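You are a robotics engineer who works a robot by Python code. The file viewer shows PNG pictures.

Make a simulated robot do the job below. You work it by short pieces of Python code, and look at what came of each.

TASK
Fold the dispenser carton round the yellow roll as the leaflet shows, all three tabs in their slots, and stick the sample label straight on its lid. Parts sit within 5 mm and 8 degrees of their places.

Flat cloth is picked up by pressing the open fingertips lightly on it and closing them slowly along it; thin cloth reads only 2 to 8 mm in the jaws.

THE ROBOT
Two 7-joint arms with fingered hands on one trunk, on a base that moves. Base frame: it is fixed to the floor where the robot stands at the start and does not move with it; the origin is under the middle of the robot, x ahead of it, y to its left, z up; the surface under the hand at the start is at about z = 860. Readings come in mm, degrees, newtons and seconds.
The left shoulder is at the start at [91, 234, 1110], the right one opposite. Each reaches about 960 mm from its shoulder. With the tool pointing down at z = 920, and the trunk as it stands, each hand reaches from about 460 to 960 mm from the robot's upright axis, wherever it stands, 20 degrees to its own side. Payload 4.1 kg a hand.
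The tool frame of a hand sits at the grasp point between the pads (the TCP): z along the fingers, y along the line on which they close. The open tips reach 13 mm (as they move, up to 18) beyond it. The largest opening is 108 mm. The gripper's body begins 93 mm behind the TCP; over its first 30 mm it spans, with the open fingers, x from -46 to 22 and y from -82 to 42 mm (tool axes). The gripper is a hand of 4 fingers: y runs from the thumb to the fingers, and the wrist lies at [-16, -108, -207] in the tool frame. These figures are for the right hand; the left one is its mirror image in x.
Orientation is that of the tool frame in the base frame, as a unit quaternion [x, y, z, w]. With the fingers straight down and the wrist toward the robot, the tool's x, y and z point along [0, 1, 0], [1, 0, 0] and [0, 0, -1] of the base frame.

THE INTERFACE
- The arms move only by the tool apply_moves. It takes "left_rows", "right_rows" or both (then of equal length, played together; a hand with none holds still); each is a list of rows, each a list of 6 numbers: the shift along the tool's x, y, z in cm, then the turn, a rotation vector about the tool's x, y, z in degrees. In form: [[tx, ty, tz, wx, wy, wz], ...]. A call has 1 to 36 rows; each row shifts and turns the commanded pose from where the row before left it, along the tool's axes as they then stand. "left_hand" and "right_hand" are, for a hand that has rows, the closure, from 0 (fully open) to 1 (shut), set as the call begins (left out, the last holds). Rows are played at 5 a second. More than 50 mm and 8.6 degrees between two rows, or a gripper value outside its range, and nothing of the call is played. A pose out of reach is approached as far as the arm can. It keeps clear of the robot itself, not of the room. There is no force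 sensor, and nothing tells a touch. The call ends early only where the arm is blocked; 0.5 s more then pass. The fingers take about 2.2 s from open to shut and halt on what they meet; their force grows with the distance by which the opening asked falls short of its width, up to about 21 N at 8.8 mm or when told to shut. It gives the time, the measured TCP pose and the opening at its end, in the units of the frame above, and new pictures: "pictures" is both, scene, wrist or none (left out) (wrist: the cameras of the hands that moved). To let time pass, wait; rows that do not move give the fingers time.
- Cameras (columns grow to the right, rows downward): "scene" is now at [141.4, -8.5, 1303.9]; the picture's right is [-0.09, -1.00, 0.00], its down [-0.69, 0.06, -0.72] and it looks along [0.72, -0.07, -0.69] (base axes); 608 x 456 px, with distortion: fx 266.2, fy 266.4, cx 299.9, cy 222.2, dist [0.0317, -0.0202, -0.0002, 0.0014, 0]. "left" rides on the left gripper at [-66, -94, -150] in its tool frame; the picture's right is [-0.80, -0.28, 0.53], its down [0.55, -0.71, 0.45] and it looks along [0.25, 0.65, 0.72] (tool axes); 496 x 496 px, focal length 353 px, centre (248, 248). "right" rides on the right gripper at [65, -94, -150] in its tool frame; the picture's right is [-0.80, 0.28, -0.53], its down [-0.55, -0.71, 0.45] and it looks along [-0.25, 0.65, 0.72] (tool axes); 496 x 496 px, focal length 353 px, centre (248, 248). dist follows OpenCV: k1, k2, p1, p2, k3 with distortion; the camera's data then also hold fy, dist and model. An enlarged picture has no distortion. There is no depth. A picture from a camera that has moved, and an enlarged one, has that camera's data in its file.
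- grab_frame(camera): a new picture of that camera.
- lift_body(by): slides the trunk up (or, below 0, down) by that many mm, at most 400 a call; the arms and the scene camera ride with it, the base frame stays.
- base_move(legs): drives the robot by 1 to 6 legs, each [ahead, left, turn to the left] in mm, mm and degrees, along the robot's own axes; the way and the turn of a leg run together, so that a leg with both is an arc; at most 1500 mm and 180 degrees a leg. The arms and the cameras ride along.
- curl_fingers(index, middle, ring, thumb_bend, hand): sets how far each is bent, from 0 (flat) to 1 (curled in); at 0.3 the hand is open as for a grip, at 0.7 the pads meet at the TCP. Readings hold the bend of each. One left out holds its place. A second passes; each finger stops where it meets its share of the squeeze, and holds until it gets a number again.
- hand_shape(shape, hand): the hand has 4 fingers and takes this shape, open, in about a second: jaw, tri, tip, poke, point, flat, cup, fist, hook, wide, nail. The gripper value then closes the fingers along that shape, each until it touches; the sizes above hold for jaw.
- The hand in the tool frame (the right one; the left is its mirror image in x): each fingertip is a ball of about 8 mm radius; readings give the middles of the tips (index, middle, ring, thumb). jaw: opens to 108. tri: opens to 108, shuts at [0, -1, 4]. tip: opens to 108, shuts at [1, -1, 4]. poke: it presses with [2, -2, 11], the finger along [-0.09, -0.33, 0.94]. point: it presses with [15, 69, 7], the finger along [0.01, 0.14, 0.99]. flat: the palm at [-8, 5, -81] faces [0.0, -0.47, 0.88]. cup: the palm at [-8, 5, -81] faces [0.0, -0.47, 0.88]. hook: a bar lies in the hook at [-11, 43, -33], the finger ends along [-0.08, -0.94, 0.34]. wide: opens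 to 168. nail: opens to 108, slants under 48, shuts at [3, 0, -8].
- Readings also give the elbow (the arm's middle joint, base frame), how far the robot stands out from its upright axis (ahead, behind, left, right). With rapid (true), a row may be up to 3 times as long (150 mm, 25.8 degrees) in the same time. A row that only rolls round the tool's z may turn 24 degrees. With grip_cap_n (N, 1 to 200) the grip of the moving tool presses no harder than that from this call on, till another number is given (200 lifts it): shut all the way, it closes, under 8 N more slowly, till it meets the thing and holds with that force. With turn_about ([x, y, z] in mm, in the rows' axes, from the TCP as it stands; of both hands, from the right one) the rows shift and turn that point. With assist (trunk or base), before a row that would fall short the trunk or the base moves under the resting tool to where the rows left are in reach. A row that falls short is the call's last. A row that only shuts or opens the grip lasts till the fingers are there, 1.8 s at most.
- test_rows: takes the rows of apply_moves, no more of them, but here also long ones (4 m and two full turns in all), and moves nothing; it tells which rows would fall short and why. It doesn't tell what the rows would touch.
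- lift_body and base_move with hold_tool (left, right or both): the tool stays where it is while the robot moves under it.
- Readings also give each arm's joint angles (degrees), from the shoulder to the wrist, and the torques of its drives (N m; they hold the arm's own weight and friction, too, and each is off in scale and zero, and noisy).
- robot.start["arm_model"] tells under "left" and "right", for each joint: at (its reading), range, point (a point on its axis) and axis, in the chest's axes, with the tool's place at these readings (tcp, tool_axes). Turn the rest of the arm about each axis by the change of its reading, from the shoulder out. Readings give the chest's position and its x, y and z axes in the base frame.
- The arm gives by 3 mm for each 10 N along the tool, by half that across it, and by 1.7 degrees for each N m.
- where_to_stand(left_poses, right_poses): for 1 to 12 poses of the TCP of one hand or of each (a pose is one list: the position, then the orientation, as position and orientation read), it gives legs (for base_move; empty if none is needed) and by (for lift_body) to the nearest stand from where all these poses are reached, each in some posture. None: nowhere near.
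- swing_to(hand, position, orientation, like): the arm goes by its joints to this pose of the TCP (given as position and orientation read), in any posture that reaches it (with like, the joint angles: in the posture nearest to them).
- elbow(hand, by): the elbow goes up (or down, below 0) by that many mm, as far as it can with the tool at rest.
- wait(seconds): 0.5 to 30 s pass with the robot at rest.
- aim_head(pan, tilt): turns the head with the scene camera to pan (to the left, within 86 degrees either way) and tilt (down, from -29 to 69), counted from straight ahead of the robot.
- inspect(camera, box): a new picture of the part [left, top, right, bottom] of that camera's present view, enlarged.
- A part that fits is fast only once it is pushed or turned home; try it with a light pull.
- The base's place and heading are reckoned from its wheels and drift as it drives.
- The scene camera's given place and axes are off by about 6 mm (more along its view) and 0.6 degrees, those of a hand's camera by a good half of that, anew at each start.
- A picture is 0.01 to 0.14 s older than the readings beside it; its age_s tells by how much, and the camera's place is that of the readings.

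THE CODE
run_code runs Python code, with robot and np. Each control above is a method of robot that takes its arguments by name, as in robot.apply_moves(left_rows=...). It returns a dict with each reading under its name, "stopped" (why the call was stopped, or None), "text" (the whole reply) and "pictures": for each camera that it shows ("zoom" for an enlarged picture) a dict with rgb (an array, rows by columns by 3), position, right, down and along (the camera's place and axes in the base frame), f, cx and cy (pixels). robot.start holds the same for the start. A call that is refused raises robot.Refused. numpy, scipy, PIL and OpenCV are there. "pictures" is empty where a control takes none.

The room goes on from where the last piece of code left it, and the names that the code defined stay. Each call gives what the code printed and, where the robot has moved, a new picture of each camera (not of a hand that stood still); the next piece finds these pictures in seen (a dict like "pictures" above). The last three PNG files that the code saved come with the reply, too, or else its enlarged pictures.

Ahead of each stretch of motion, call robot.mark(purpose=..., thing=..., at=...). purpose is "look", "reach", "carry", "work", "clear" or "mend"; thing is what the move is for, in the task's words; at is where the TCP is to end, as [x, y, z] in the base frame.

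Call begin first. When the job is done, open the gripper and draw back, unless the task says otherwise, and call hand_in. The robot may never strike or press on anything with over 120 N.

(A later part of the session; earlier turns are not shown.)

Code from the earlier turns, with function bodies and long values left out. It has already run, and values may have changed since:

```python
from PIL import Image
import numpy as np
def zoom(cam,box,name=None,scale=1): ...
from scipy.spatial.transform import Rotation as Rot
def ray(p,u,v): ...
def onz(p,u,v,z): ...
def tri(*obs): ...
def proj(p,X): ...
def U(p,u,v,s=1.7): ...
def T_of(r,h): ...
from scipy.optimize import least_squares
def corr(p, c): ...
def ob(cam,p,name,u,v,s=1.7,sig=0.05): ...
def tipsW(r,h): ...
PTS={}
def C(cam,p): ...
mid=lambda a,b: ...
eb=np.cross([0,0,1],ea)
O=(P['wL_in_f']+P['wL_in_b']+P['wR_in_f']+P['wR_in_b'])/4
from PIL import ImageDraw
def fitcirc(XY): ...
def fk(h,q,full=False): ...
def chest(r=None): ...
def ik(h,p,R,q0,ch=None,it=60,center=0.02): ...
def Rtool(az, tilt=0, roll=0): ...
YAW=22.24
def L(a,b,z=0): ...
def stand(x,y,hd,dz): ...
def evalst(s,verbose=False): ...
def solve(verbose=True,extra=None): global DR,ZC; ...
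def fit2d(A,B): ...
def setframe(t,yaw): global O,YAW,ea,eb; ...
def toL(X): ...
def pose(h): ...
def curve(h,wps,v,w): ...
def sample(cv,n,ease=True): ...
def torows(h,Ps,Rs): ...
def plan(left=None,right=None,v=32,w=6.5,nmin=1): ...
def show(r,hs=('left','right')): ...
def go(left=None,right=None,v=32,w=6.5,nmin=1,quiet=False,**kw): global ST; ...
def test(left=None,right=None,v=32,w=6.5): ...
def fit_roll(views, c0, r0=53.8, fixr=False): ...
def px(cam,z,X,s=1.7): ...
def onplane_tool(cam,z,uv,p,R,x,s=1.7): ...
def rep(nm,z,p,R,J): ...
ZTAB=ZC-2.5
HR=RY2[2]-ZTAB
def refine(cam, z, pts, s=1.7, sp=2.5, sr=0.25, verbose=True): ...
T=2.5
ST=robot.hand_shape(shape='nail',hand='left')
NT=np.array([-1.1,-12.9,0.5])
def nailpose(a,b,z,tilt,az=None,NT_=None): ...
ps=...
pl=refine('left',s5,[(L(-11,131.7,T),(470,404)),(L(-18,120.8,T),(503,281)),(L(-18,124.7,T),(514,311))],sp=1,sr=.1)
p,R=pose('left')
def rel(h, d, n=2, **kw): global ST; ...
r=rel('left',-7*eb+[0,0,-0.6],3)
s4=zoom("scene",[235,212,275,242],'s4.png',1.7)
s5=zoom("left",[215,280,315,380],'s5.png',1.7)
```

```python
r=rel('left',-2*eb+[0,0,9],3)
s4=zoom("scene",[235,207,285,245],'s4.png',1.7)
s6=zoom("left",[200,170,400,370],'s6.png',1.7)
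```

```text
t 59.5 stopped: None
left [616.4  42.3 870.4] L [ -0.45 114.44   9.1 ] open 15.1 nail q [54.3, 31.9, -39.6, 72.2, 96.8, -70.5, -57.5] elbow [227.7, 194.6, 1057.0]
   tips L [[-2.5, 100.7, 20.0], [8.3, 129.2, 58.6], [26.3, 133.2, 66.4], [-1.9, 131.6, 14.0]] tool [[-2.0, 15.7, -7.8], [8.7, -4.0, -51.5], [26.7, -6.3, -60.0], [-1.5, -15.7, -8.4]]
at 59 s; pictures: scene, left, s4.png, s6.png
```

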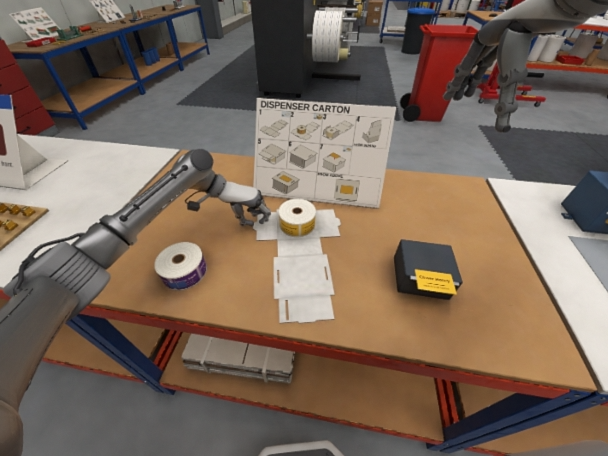

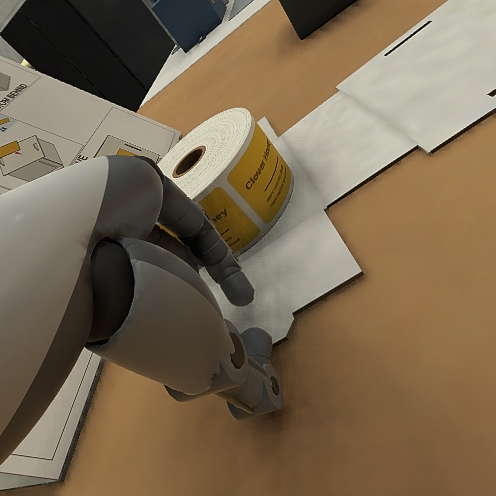

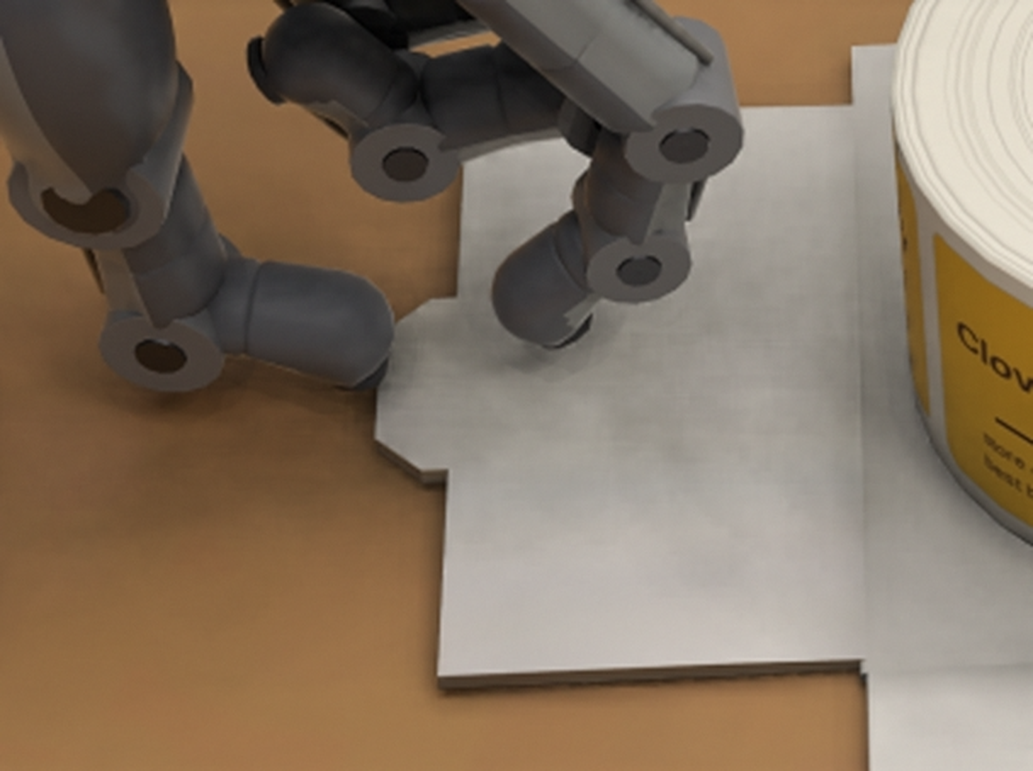

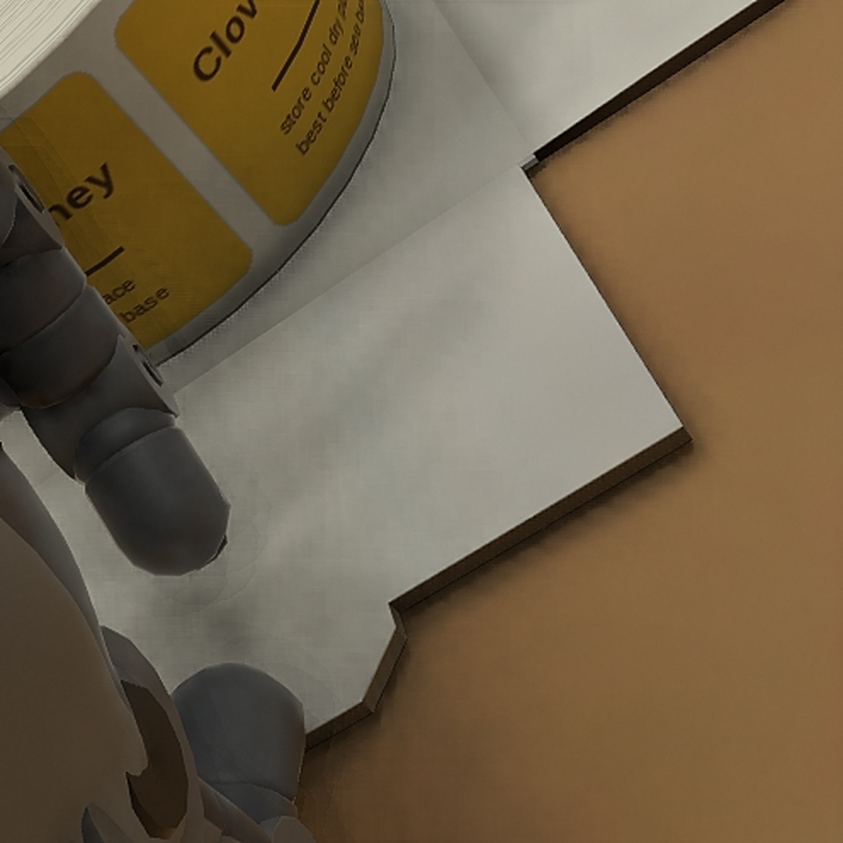

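```python
p,R=pose('left')
for n,a,b in [('corner',(438,677),(682,426)),('hinge',(860,659),(521,167)),('tabc',(375,438),(363,700)),('tabroot',(448,469),(388,603)),('itip',(543,294),(158,512)),('ttip',(337,322),(238,730))]:
    X,e=tri(U(C('scene',s4),*a),U(C('left',s6),*b));print(n,toL(X),R.T@(X-p),e)
s7=zoom("scene",[243,212,263,236],'s7.png',1.5)
s8=zoom("left",[235,305,305,375],'s8.png',1.7)
```

```text
corner [-57.2  114.08   2.14] [-56.74  -1.09   6.95] [0.24589469392453028, 0.2458946939245541]
hinge [-57.76  55.14   0.9 ] [-57.25  56.27  20.57] [0.028611345046451554, 0.028611345046357185]
tabc [-10.   124.86   2.77] [ -9.55 -11.52   4.01] [0.07484631040814688, 0.07484631040815456]
tabroot [-16.78 114.04   2.39] [-16.32  -1.01   6.66] [0.13084700661640342, 0.13084700661632523]
itip [ 0.94 98.71 20.62] [ 1.39 17.8  -7.96] [0.8702890968031773, 0.8702890968033519]
ttip [  0.75 129.48  15.64] [  1.19 -13.33  -9.57] [0.5046466932307383, 0.5046466932307812]
at 59 s; pictures: s7.png, s8.png
```

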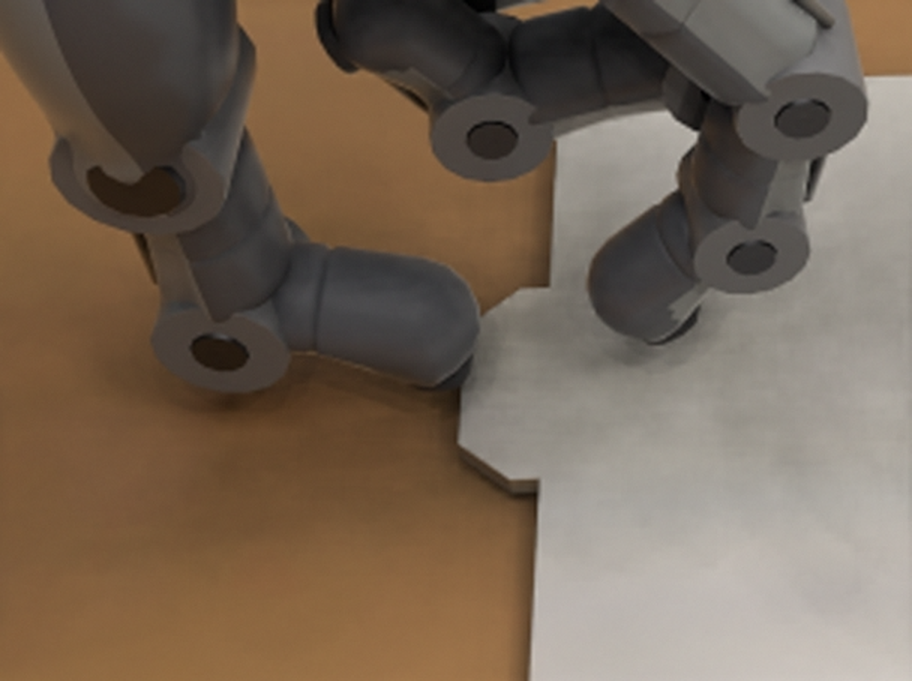

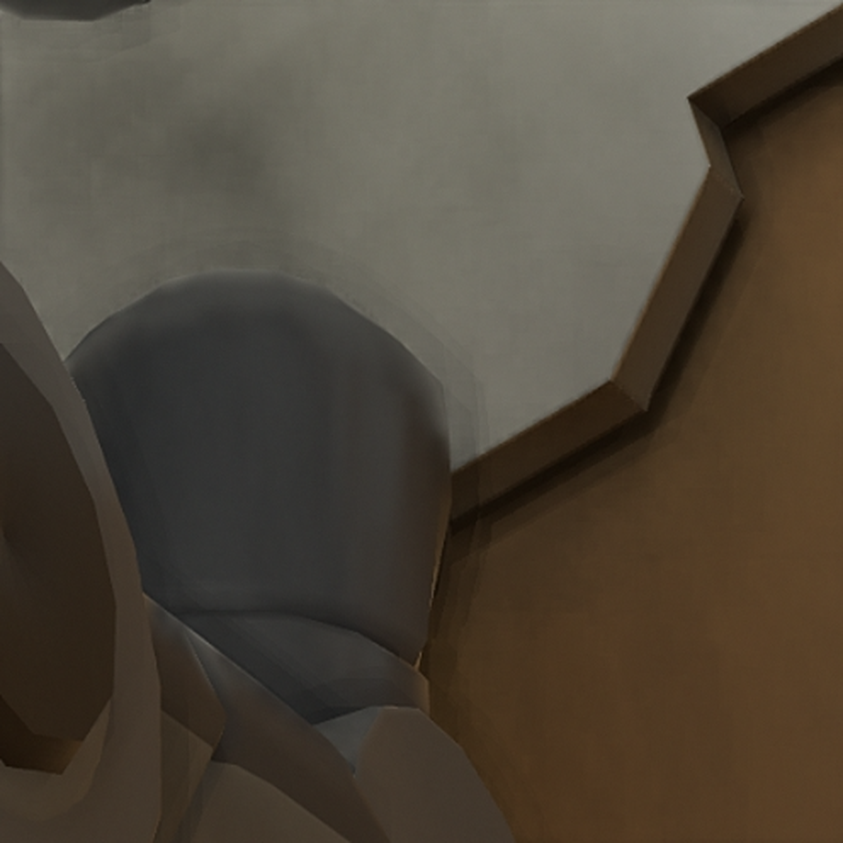

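```python
HZ=1.25;HB=61.0;HBK=61.3;HLID=123.5;HFL=59.0;HW=59.8
CS=dict(x=O[0],y=O[1],yaw=YAW,L=0.,R=0.,B=0.,D=0.,F=0.)
def cpt(panel,u,v,n,cs=None):
    # panel point in the world; base: (a,b); walls: u from hinge, v=a; back/lid/flap: u from hinge, v=b; n=+1 inner face, -1 outer
    cs=cs or CS;n=n*1.25
    if panel=='base': loc=np.array([u,v,HZ+n])
    elif panel in 'LR':
        s=1 if panel=='L' else -1;f=np.radians(cs[panel])
        loc=np.array([v,s*(HB+u*np.cos(f)-n*np.sin(f)),HZ+u*np.sin(f)+n*np.cos(f)])
    else:
        a,z,f=-HB,HZ,np.radians(cs['B'])
        if panel in 'DF': a-=HBK*np.cos(f);z+=HBK*np.sin(f);f+=np.radians(cs['D'])
        if panel=='F': a-=HLID*np.cos(f);z+=HLID*np.sin(f);f+=np.radians(cs['F'])
        loc=np.array([a-u*np.cos(f)+n*np.sin(f),v,z+u*np.sin(f)+n*np.cos(f)])
    y=np.radians(cs['yaw']);c,s=np.cos(y),np.sin(y)
    return np.array([cs['x']+c*loc[0]-s*loc[1],cs['y']+s*loc[0]+c*loc[1],ZTAB+loc[2]])
WALL=[(0,-58.3),(HW,-58.3),(HW,-18),(63.8,-18),(70.7,-11),(70.7,11),(63.8,18),(HW,18),(HW,58.3),(0,58.3)]
def rect(u0,u1,v0,v1): return [(u0,v0),(u1,v0),(u1,v1),(u0,v1)]
OUT=[('base',rect(-61,71.5,-61,61)),('base',rect(59.3,64.3,-21,21)),('L',WALL),('R',WALL),('B',rect(0,HBK,-61,61)),('D',rect(0,HLID,-71.9,71.9)),('D',rect(41.8,81.6,58.7,63.3)),('D',rect(41.8,81.6,-63.3,-58.7)),
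     ('F',[(0,-60.7),(HFL,-60.7),(HFL,-20),(62,-18),(62,18),(HFL,20),(HFL,60.7),(0,60.7)]),('F',rect(5,54,40,45.6))]
def overlay(pic,name,s=1.7,ns=(1,),cs=None):
    im=Image.fromarray(pic['rgb']);im=im.resize((int(im.width*s),int(im.height*s)),Image.LANCZOS);d=ImageDraw.Draw(im)
    for pn,poly in OUT:
        for n in ns:
            uv=(proj(pic,[cpt(pn,u,v,n,cs) for u,v in poly])+.5)*s-.5
            d.line([tuple(x) for x in uv]+[tuple(uv[0])],fill=(255,0,0) if n>0 else (0,90,255),width=1)
    im.save(name)
def fitc(obs,free,s=1.7,apply=True):
    # obs: (corrected pic, (panel,u,v,n), (px,py))
    def f(x):
        cs=dict(CS,**dict(zip(free,x)))
        return np.concatenate([((proj(p,cpt(*m,cs))[0]+.5)*s-.5-np.array(uv))*np.linalg.norm(cpt(*m,cs)-p['position'])/(p['f']*s) for p,m,uv in obs])
    r=least_squares(f,[CS[k] for k in free])
    print({k:round(float(v),2) for k,v in zip(free,r.x)},'res mm',np.round(np.linalg.norm(r.fun.reshape(-1,2),axis=1),1))
    if apply:
        CS.update(dict(zip(free,map(float,r.x))));setframe([CS['x'],CS['y']],CS['yaw'])
    return r.x
u1=zoom("scene",[235,195,365,330],'u1.png',1.7)
```

```text
at 59 s; pictures: u1.png
```

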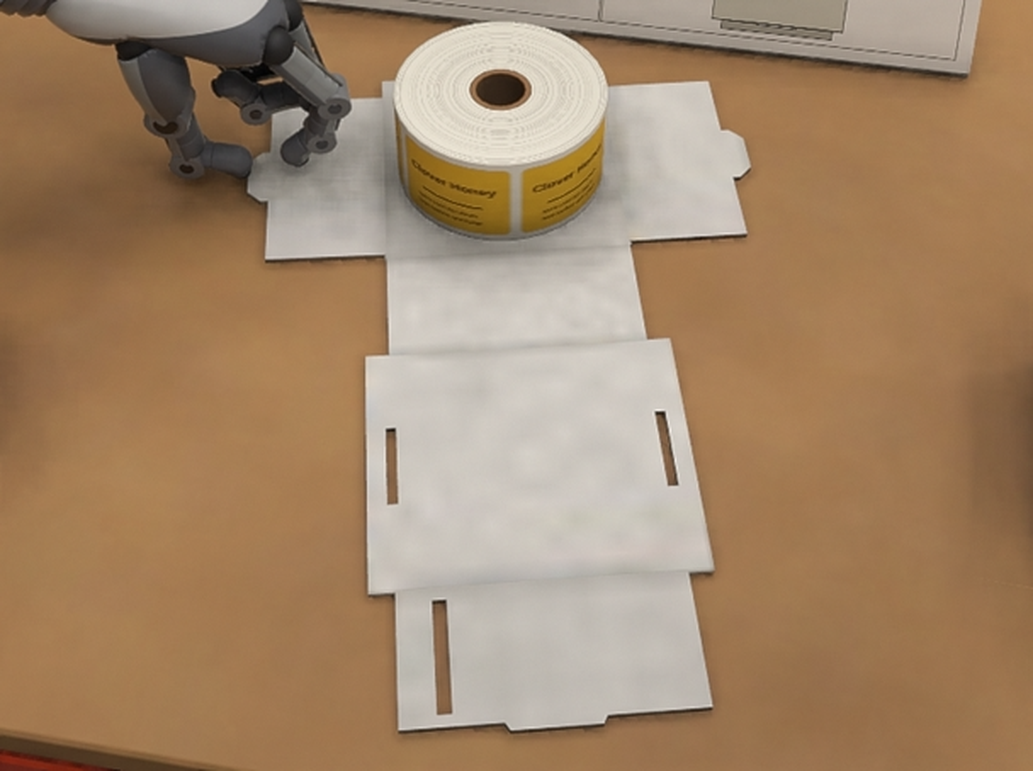

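```python
pu=C('scene',u1)
fitc([(pu,('R',HW,58.3,1),(708,81)),(pu,('R',HW,-58.3,1),(747,234)),(pu,('D',0,71.9,1),(365,357)),(pu,('D',0,-71.9,1),(670,339)),(pu,('F',HFL,60.7,1),(398,729)),(pu,('F',HFL,-60.7,1),(712,706)),(pu,('base',71.5,61,1),(383,82)),(pu,('L',HW,-58.3,1),(265,258))],['x','y','yaw','L'])
print('roll',toL(onz(*U(pu,501,89),ZTAB+2.5+HR)))
NT=np.array([0.5,-26,-0.3])
r=go(left=[nailpose(0,139,5,18)],v=4,w=2,left_hand=0.68)
p,R=pose('left');print('nail',toL(p+R@NT))
s4=zoom("scene",[232,207,282,245],'s4.png',1.7)
s6=zoom("left",[190,230,390,430],'s6.png',1.7)
```

```text
{'x': 662.88, 'y': -70.03, 'yaw': 22.08, 'L': 1.67} res mm [0.2 0.2 0.4 0.4 0.5 0.4 0.4 0.2]
roll [ 0.65 -0.63 55.82]
t 60.7 stopped: None
left [620.3  35.7 874. ] L [  0.3  113.98  12.7 ] open 33.2 nail q [53.0, 30.9, -36.4, 70.3, 100.5, -70.4, -61.8] elbow [227.4, 188.8, 1046.8]
   tips L [[-0.5, 92.2, 27.2], [8.9, 133.4, 60.6], [26.9, 138.2, 68.0], [1.2, 139.6, 14.2]] tool [[-0.7, 25.2, -7.2], [8.7, -4.0, -51.5], [26.7, -6.3, -60.0], [0.8, -24.0, -9.2]]
   err left [ 0.81  0.12 -0.05] [ 0.32 -0.1  -0.23] rows 3
nail [  0.93 138.84   5.07]
at 61 s; pictures: scene, left, s4.png, s6.png
```

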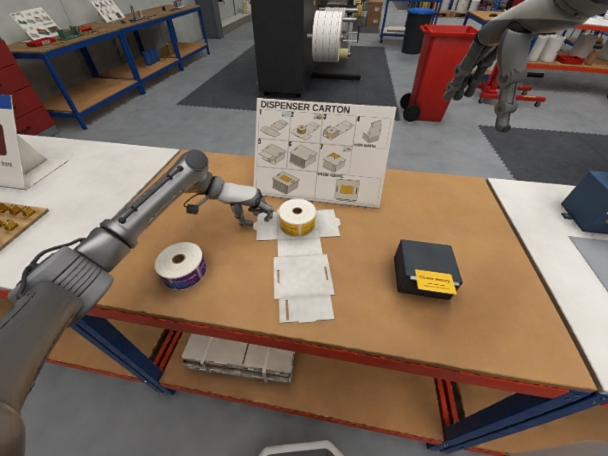

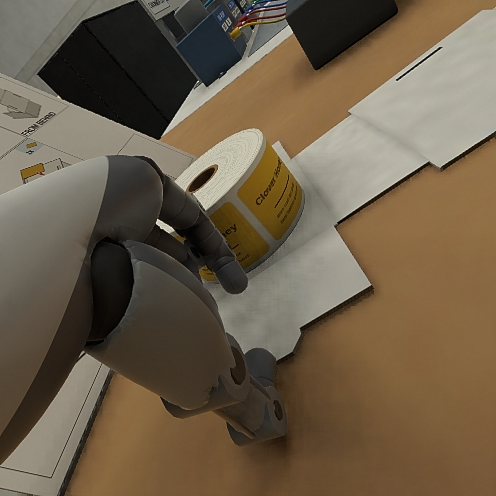

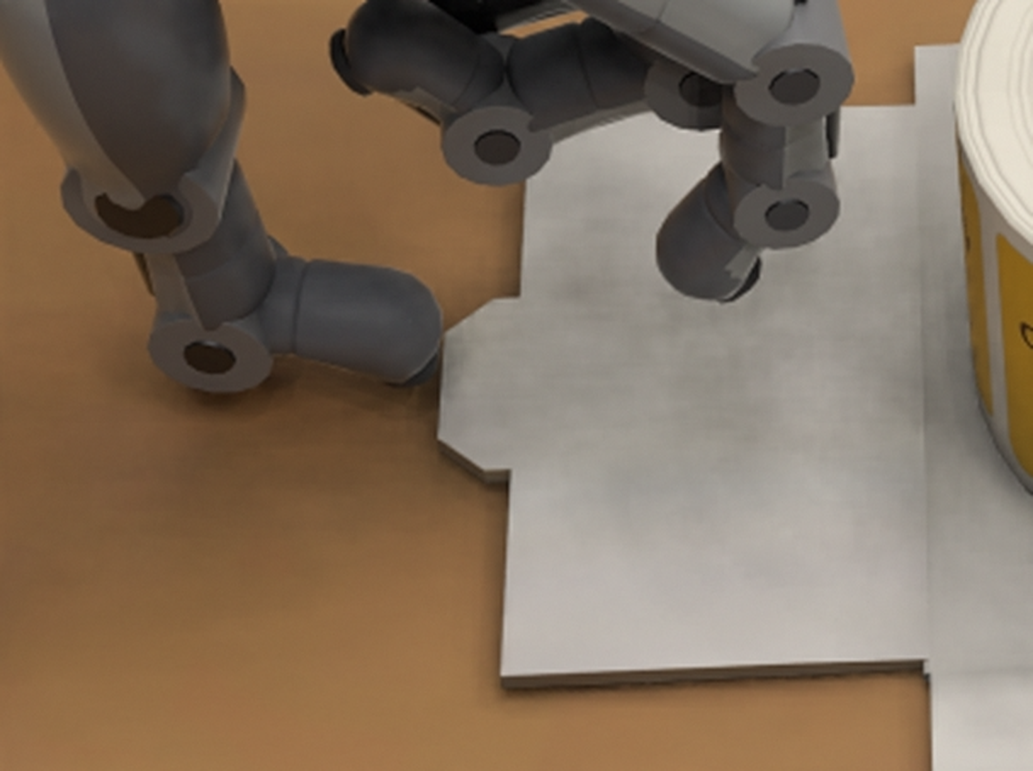

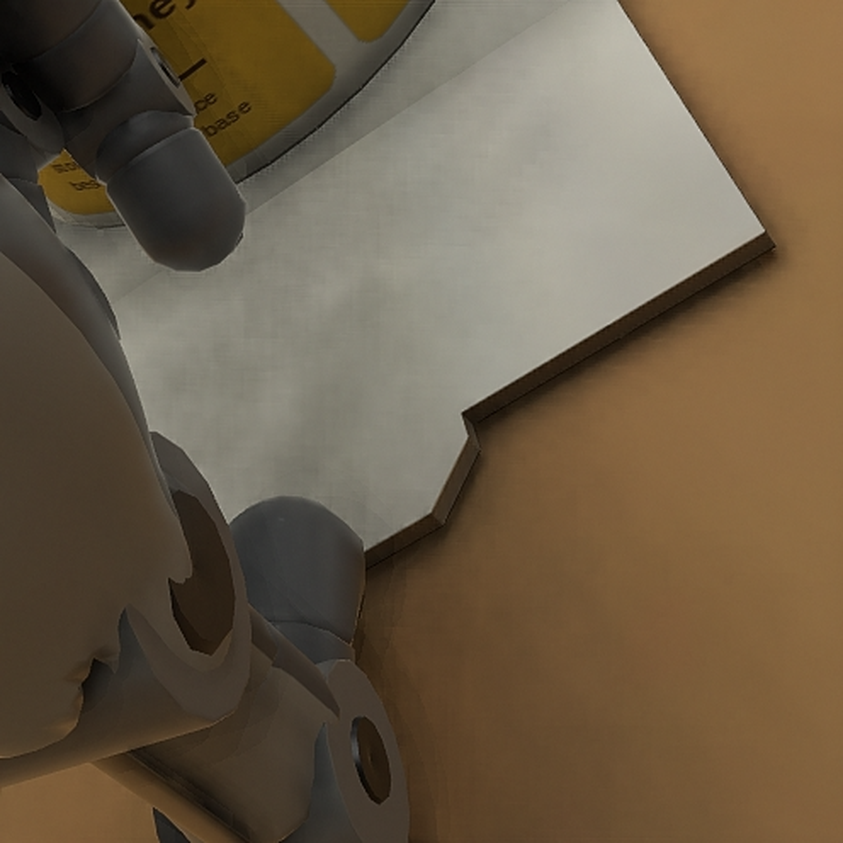

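```python
p,R=pose('left')
for n,a,b in [('corner',(501,676),(766,231)),('tabc',(438,438),(432,512)),('tabroot',(511,469),(462,413)),('itip',(706,251),(182,210)),('ttip',(385,322),(297,562)),('tIP',(210,356),(371,759))]:
    X,e=tri(U(C('scene',s4),*a),U(C('left',s6),*b));print(n,toL(X),R.T@(X-p),e)
```

```text
corner [-58.64 120.5    3.69] [-59.    -8.67   6.46] [0.471399379240741, 0.4713993792406076]
tabc [-11.69 131.53   4.29] [-12.09 -19.21   2.64] [0.36608657543659595, 0.3660865754365516]
tabroot [-18.48 120.71   3.92] [-18.84  -8.99   6.27] [0.35408590506367327, 0.35408590506377524]
itip [-0.15 90.61 28.9 ] [-0.3  27.2  -8.31] [0.8779404340617938, 0.8779404340618207]
ttip [  0.12 138.51  16.34] [ -0.26 -22.25 -10.94] [0.12308992849669538, 0.12308992849671178]
tIP [ -4.42 163.33  16.29] [ -4.9  -45.89 -18.46] [0.3477281020149186, 0.34772810201505894]
at 61 s; pictures: none, as the robot has not moved
```

```python
TC=np.array([-0.3,-22.3,-10.9])
def tpose(a,b,z,tilt): return nailpose(a,b,z,tilt,NT_=TC)
r=go(left=[tpose(0,143,13,14),tpose(0,143,9.3,12),tpose(0,136.5,9.3,12)],v=2.5,w=2)
p,R=pose('left');print('tip',toL(p+R@TC))
s4=zoom("scene",[240,214,270,236],'s4.png',1.5)
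s6=zoom("left",[190,230,390,430],'s6.png',1.7)
```

```text
t 63.0 stopped: None
left [621.2  34.7 864.5] L [  0.76 112.72   3.2 ] open 35.1 nail q [54.5, 30.5, -39.7, 70.8, 96.3, -70.5, -57.9] elbow [231.6, 185.9, 1053.9]
   tips L [[0.2, 89.6, 15.5], [9.7, 127.5, 52.7], [27.7, 131.5, 60.4], [1.5, 140.1, 6.6]] tool [[-0.7, 25.2, -7.2], [8.7, -4.0, -51.5], [26.7, -6.3, -60.0], [0.8, -26.1, -9.1]]
   err left [ 0.31  0.45 -0.07] [-0.21  0.21  0.15] rows 9
tip [  0.42 136.81   9.18]
at 63 s; pictures: scene, left, s4.png, s6.png
```

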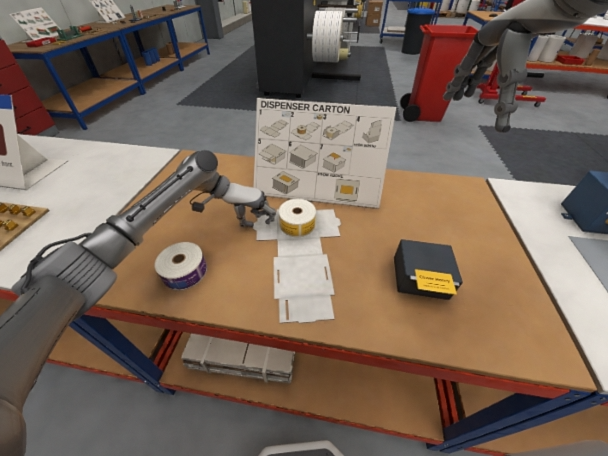

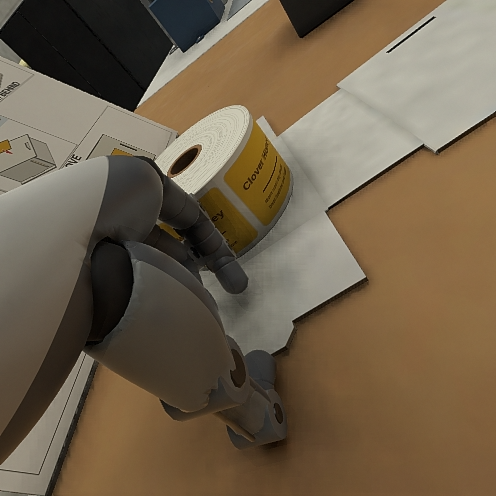

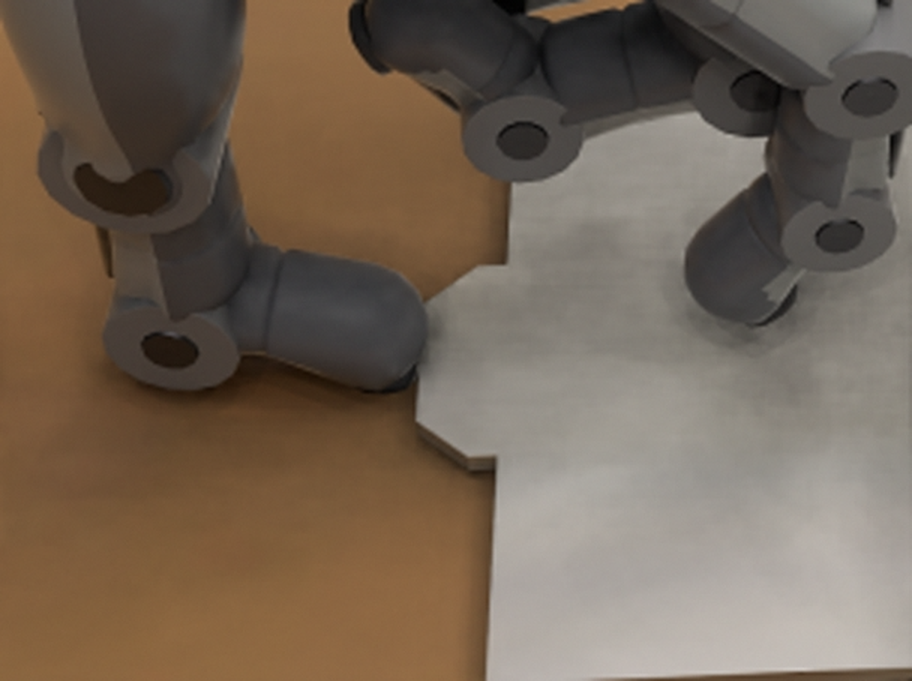

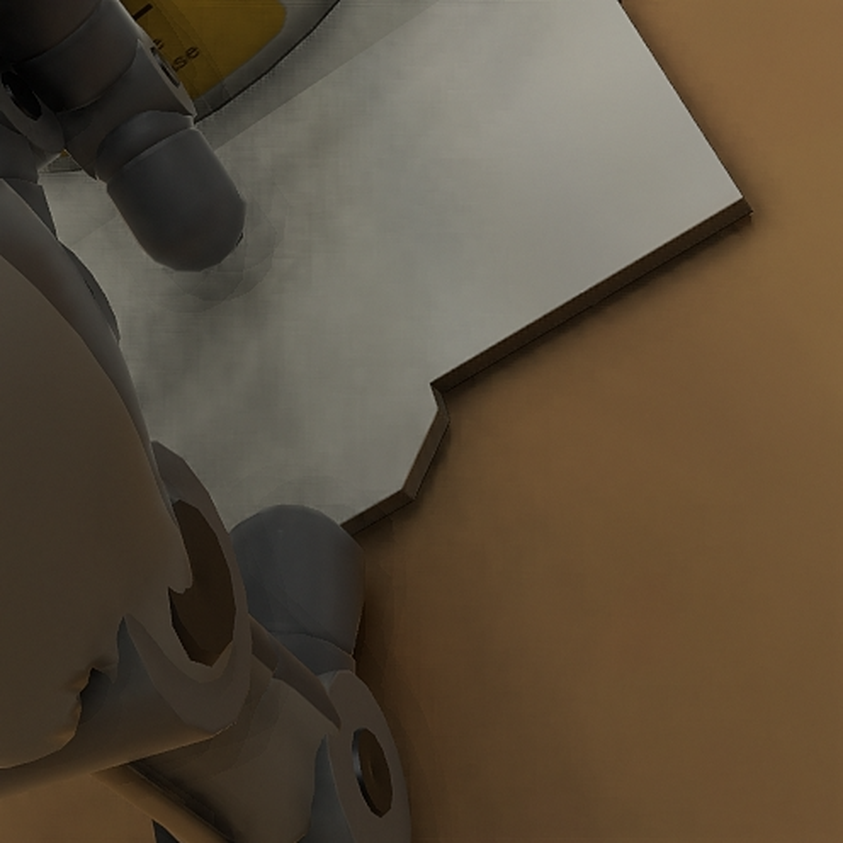

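```python
def rels(h,ds,**kw):
    global ST
    p,R=pose(h)
    ST=robot.apply_moves(**{h+'_rows':[[*map(float,R.T@np.array(d,float)/10),0,0,0] for d in ds]},**kw);show(ST,[h]);return ST
ez=np.array([0,0,1.])
r=rels('left',[-1.0*eb+0.5*ez,-0.8*eb+2*ez,-1.0*eb+3*ez,-1.3*eb+4*ez,-1.6*eb+4.5*ez])
s4=zoom("scene",[235,205,285,243],'s4.png',1.7)
s6=zoom("left",[190,230,390,430],'s6.png',1.7)
```

```text
t 64.4 stopped: None
left [624.1  30.1 879.4] L [  1.71 107.37  18.1 ] open 32.9 nail q [55.2, 30.7, -39.5, 72.4, 96.2, -70.7, -55.9] elbow [236.2, 185.1, 1054.6]
   tips L [[1.1, 84.3, 30.5], [10.6, 122.2, 67.5], [28.7, 126.3, 75.3], [1.2, 133.1, 22.1]] tool [[-0.7, 25.2, -7.2], [8.7, -4.0, -51.5], [26.7, -6.3, -60.0], [-0.5, -24.3, -9.4]]
at 64 s; pictures: scene, left, s4.png, s6.png
```

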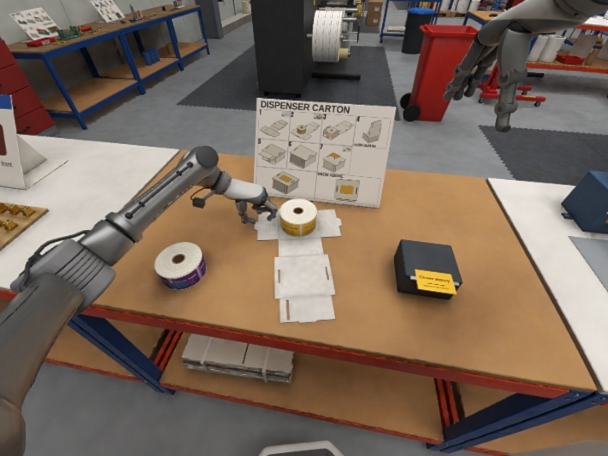

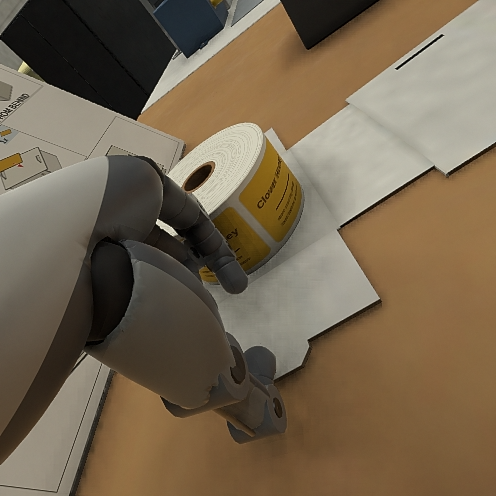

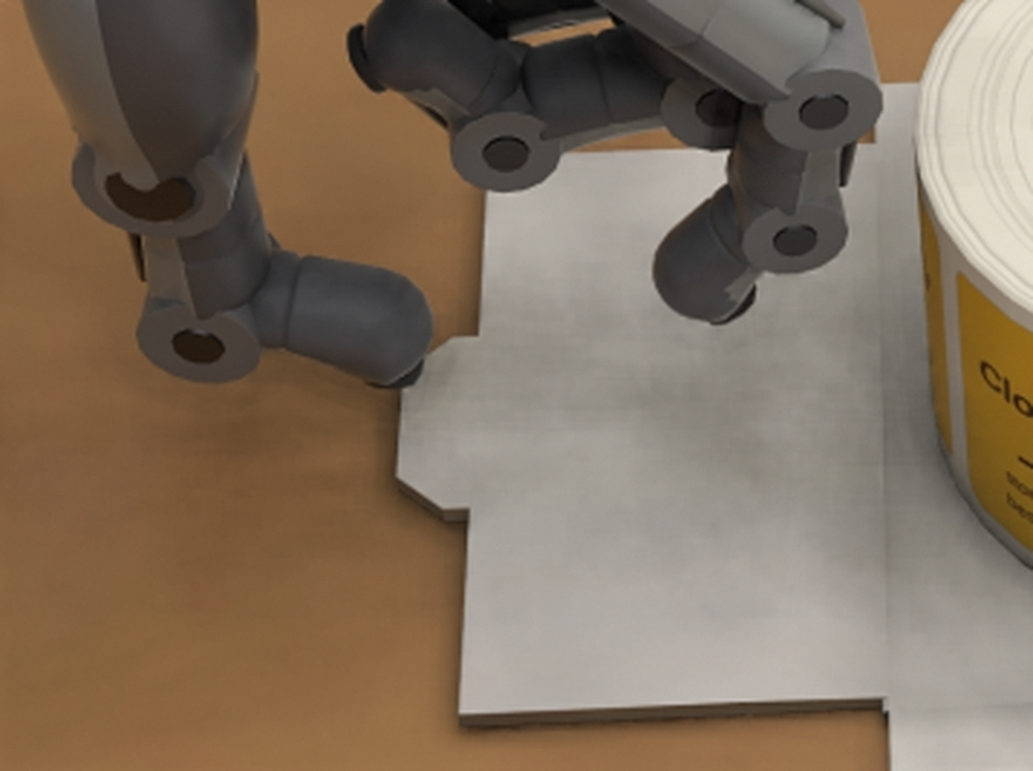

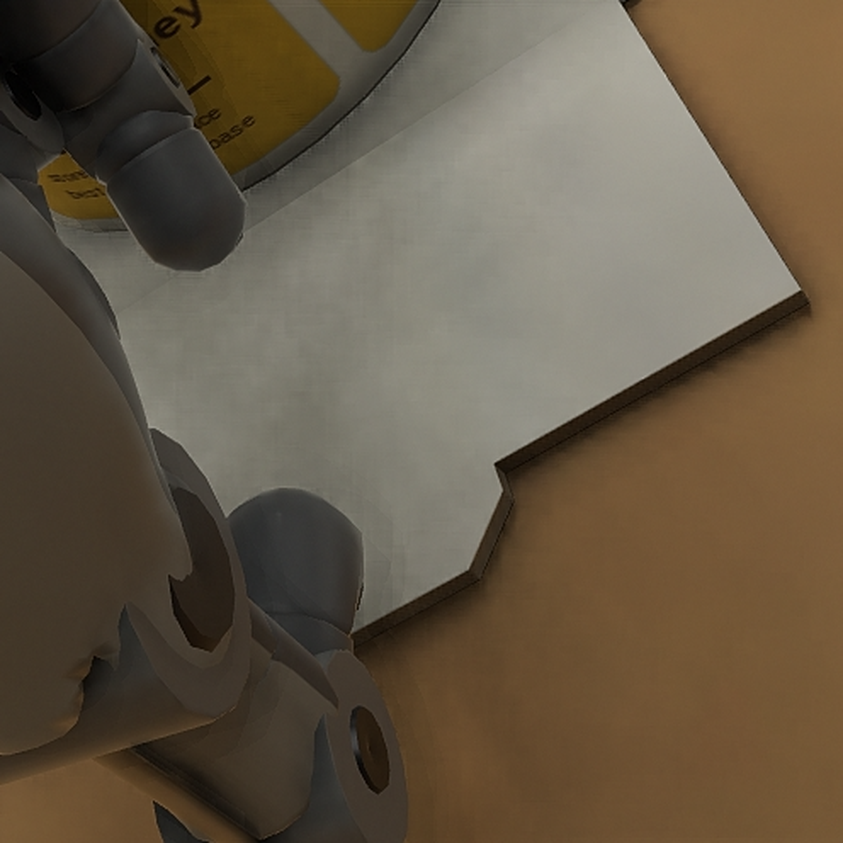

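```python
u1=zoom("scene",[235,195,365,330],'u1.png',1.7)
def leafdist(X):
    # signed distance in front of the leaflet's plane, and coordinates on it
    A=PTS['L_bl'];u=PTS['L_br']-A;v=PTS['L_tl']-A;lu,lv=np.linalg.norm(u),np.linalg.norm(v);u=u/lu;v=v/lv;n=np.cross(u,v)
    X=np.atleast_2d(X)-A;a=X@u;b=X@v;c=X@n
    return np.sqrt((a-np.clip(a,0,lu))**2+(b-np.clip(b,0,lv))**2+c**2)
q0=np.array(ST['right_joint angles']);cp,cR=chest()
for nm,pt,Rt in [('A',L(0,-170,150),Rtool(YAW+90,10)),('B',L(-40,-210,220),Rtool(YAW+70,5)),('C',L(-60,-230,300),Rtool(YAW+50,0))]:
    q1,e1,e2,pts=ik('right',pt,Rt,[47,40,-35,80,95,-76,-50])
    print(nm,pt,np.round(q1),e1,e2)
    for s in np.linspace(0,1,9):
        P_,Rk=fk('right',q0+s*(q1-q0));P_=cR@P_+cp;Rk=cR@Rk
        tips=P_+np.array([[9,61,12],[-7,-61,12],[-28,62,12]])@Rk.T
        print('   ',round(s,2),np.round(P_),'leaflet',np.round(leafdist(tips).min()),'off line',np.round(np.linalg.norm(np.cross(P_-pose('right')[0],pt-pose('right')[0]))/np.linalg.norm(pt-pose('right')[0])))
```

```text
A [ 726.79 -227.56 1011.3 ] [ 61.  48. -36.  76. 109. -82. -55.] 3.0346081564491985e-13 6.836151451864217e-14
    0.0 [ 592. -378. 1270.] leaflet 338.0 off line 3.0
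    0.12 [ 518. -268. 1321.] leaflet 405.0 off line 143.0
    0.25 [ 485. -221. 1449.] leaflet 505.0 off line 237.0
    0.38 [ 560. -236. 1576.] leaflet 557.0 off line 281.0
    0.5 [ 725. -275. 1606.] leaflet 508.0 off line 336.0
    0.62 [ 890. -295. 1496.] leaflet 355.0 off line 380.0
    0.75 [ 952. -279. 1294.] leaflet 148.0 off line 330.0
    0.88 [ 880. -244. 1105.] leaflet 34.0 off line 179.0
    1.0 [ 727. -228. 1011.] leaflet 105.0 off line 0.0
B [ 704.77 -279.66 1081.3 ] [ 58.  62. -34.  98. 102. -73. -26.] 1.302446348448666e-13 4.138275563569932e-14
    0.0 [ 592. -378. 1270.] leaflet 338.0 off line 3.0
    0.12 [ 509. -276. 1312.] leaflet 409.0 off line 137.0
    0.25 [ 456. -230. 1426.] leaflet 517.0 off line 223.0
    0.38 [ 496. -238. 1552.] leaflet 585.0 off line 255.0
    0.5 [ 627. -268. 1608.] leaflet 556.0 off line 291.0
    0.62 [ 781. -289. 1544.] leaflet 437.0 off line 329.0
    0.75 [ 864. -287. 1381.] leaflet 263.0 off line 296.0
    0.88 [ 830. -275. 1199.] leaflet 133.0 off line 169.0
    1.0 [ 705. -280. 1081.] leaflet 161.0 off line 0.0
C [ 693.75 -305.72 1161.3 ] [ 67.  72. -40. 107.  97. -73.   2.] 1.7302846319304764e-13 3.505707221496325e-14
    0.0 [ 592. -378. 1270.] leaflet 338.0 off line 2.0
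    0.12 [ 507. -278. 1315.] leaflet 412.0 off line 135.0
    0.25 [ 445. -230. 1425.] leaflet 525.0 off line 229.0
    0.38 [ 466. -233. 1553.] leaflet 605.0 off line 279.0
    0.5 [ 577. -257. 1622.] leaflet 595.0 off line 321.0
    0.62 [ 717. -277. 1584.] leaflet 505.0 off line 341.0
    0.75 [ 806. -283. 1450.] leaflet 346.0 off line 289.0
    0.88 [ 794. -286. 1284.] leaflet 216.0 off line 159.0
    1.0 [ 694. -306. 1161.] leaflet 195.0 off line 0.0
at 64 s; pictures: u1.png
```

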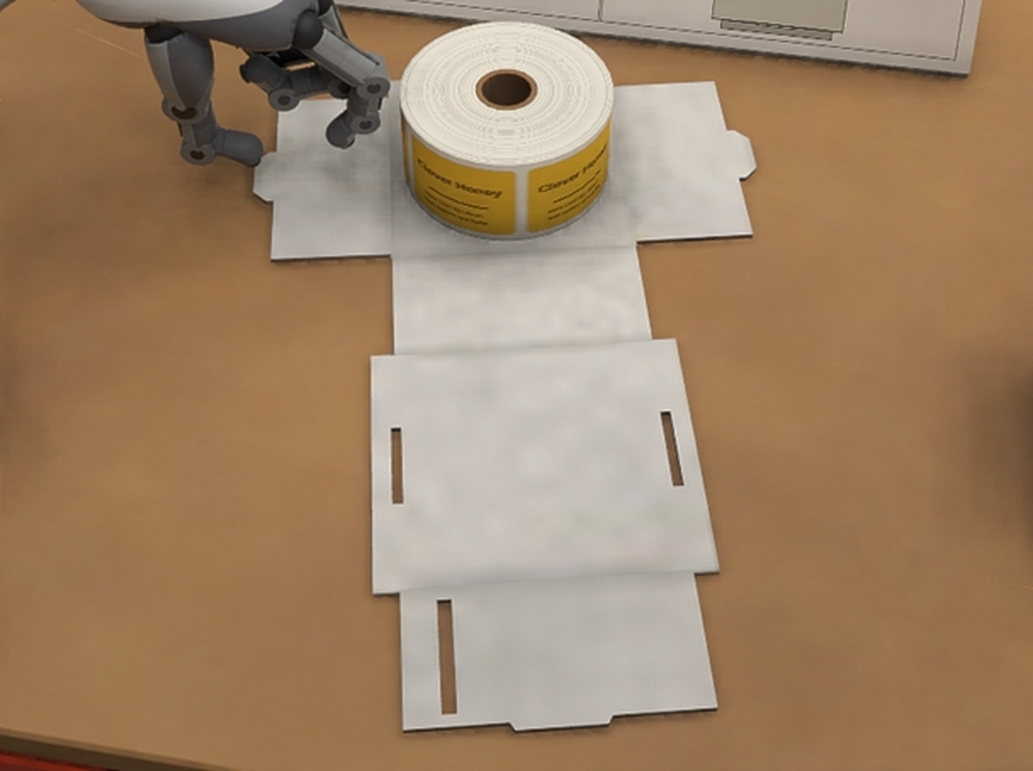

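```python
pu=C('scene',u1)
fitc([(pu,('R',HW,58.3,1),(714,82)),(pu,('R',HW,-58.3,1),(753,234)),(pu,('D',0,71.9,1),(371,356)),(pu,('D',0,-71.9,1),(676,339)),(pu,('F',HFL,60.7,1),(403,729)),(pu,('F',HFL,-60.7,1),(718,707)),(pu,('L',HW,-58.3,1),(271,259))],['x','y','yaw','L'])
test(right=[(L(0,-150,100),Rtool(YAW+90,12))],v=45,w=8)
for az in (30,45,60):
    print(az);test(right=[(L(-20,-130,20),Rtool(YAW+az,12))],v=45,w=8)
```

```text
{'x': 663.81, 'y': -72.98, 'yaw': 21.91, 'L': 0.55} res mm [0.3 0.1 0.1 0.3 0.4 0.4 0.2]
13 right hand would fall short: row 5, 6, 7, 8, 9, 10, 11, 12, 13 (row 5: joint 7 at its end (1 is at the shoulder); short by 6.0 mm and 1.0 degrees; another posture of the arm reaches the last pose; with assist the robot looks for a place from which the rows are in reach)
right fingertips at the last pose, as now bent (base frame): [[687.0, -159.0, 972.0], [704.0, -151.0, 972.0], [721.0, -145.0, 976.0], [746.0, -264.0, 949.0]]
30
11 every row is in reach
right fingertips at the last pose, as now bent (base frame): [[722.0, -148.0, 892.0], [738.0, -159.0, 892.0], [751.0, -171.0, 896.0], [661.0, -252.0, 868.0]]
45
11 right hand would fall short: row 9, 10, 11 (row 9: joint 7 at its end (1 is at the shoulder); short by 6.0 mm and 1.0 degrees; another posture of the arm reaches the last pose; with assist the robot looks for a place from which the rows are in reach)
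right fingertips at the last pose, as now bent (base frame): [[707.0, -142.0, 892.0], [725.0, -148.0, 892.0], [741.0, -156.0, 896.0], [675.0, -258.0, 868.0]]
60
11 right hand would fall short: row 7, 8, 9, 10, 11 (row 7: joint 7 at its end (1 is at the shoulder); short by 28.0 mm and 4.0 degrees; another posture of the arm reaches the last pose; with assist the robot looks for a place from which the rows are in reach)
right fingertips at the last pose, as now bent (base frame): [[691.0, -140.0, 891.0], [710.0, -141.0, 892.0], [728.0, -145.0, 896.0], [690.0, -261.0, 868.0]]
at 64 s; pictures: scene
```

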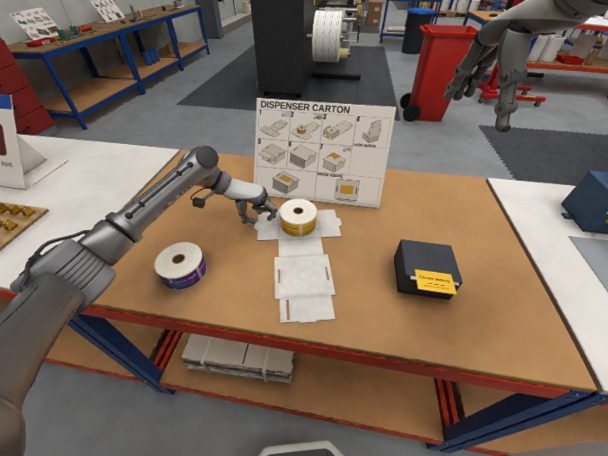

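```python
pt=L(-100,-260,220);Rt=Rtool(YAW+65,8)
q1,e1,e2,pts=ik('right',pt,Rt,[47,40,-35,80,95,-76,-50]);print(pt,q1,e1,e2,leafdist(pt))
robot.mark(purpose="reach",thing="right side wall of the carton",at=[float(x) for x in L(0,-115,5)])
try:
    r=robot.swing_to(hand='right',position=[float(x) for x in pt],orientation=[float(x) for x in Rot.from_matrix(Rt).as_quat()],like=[float(x) for x in q1]);ST=r;show(r)
except robot.Refused as e: print('refused',e)
```

```text
[ 668.06 -351.52 1081.3 ] [ 42.94  71.33 -21.31 110.72 103.87 -70.02 -21.7 ] 2.7408903977723625e-13 3.8745741304935555e-14 [237.05]
t 69.7 stopped: None
left [623.9  30.  879.7] L [  1.41 110.43  18.4 ] open 33.5 nail q [55.6, 31.3, -40.5, 72.6, 97.1, -70.0, -55.8] elbow [234.4, 189.6, 1061.2]
   tips L [[0.9, 87.3, 30.8], [10.3, 125.3, 67.8], [28.3, 129.4, 75.6], [1.5, 137.0, 21.6]] tool [[-0.7, 25.2, -7.2], [8.7, -4.0, -51.5], [26.7, -6.3, -60.0], [0.2, -25.3, -8.8]]
right [ 668.9 -350.8 1081.2] L [ -98.95 -259.65  219.9 ] open 107.4 jaw q [42.8, 71.8, -20.9, 111.3, 104.3, -69.9, -21.3] elbow [456.5, -735.3, 1169.2]
   tips L [[-81.9, -200.9, 225.1], [-63.8, -207.3, 224.6], [-48.8, -215.6, 228.5], [-117.8, -316.9, 209.7]] tool [[9.4, 60.6, 3.5], [-9.7, 62.3, 4.1], [-26.8, 61.7, 0.0], [-7.2, -60.7, 1.6]]
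at 70 s; pictures: scene, right
```

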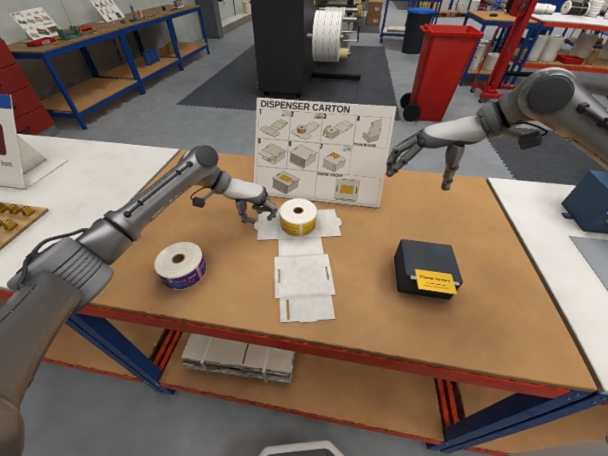

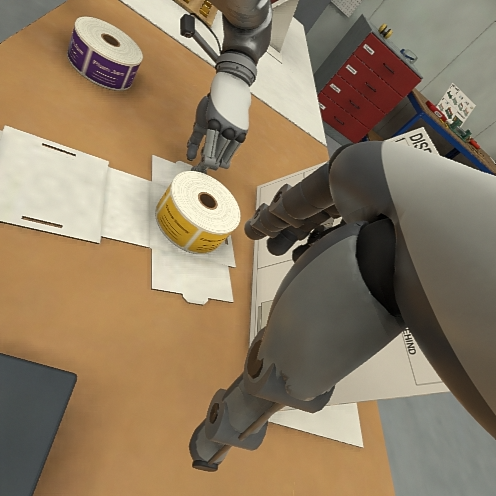

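```python
ST=robot.hand_shape(shape='nail',hand='right')
TCR=np.array([0,-29,-11.3])
def rpose(a,b,z,tilt): return nailpose(a,b,z,tilt,az=YAW+90,NT_=TCR)
wp=[(L(-30,-165,95),Rtool(YAW+85,14)),rpose(0,-146,22,16)]
test(right=wp,v=26)
r=go(right=wp,v=26,right_hand=0.68)
s4=zoom("scene",[315,198,375,243],'s4.png',1.7)
s6=zoom("right",[106,230,306,430],'s6.png',1.7)
```

```text
12 every row is in reach
right fingertips at the last pose, as now bent (base frame): [[686.0, -129.0, 891.0], [722.0, -193.0, 926.0], [741.0, -191.0, 930.0], [736.0, -232.0, 862.0]]
t 73.5 stopped: None
right [ 707.5 -180.8  879.5] L [   0.3  -116.33   18.2 ] open 34.4 nail q [50.5, 37.4, -32.8, 71.8, 101.9, -75.3, -63.7] elbow [507.5, -536.2, 1052.6]
   tips L [[-0.5, -94.4, 33.2], [9.0, -134.2, 66.3], [27.7, -140.4, 73.6], [1.7, -143.2, 20.6]] tool [[0.8, 25.2, -8.5], [-8.8, -4.2, -51.1], [-27.5, -8.2, -59.8], [-1.4, -25.2, -9.6]]
   err right [ 0.77 -1.12 -0.93] [-0.28 -0.22 -0.05] rows 12
at 73 s; pictures: scene, right, s4.png, s6.png
```

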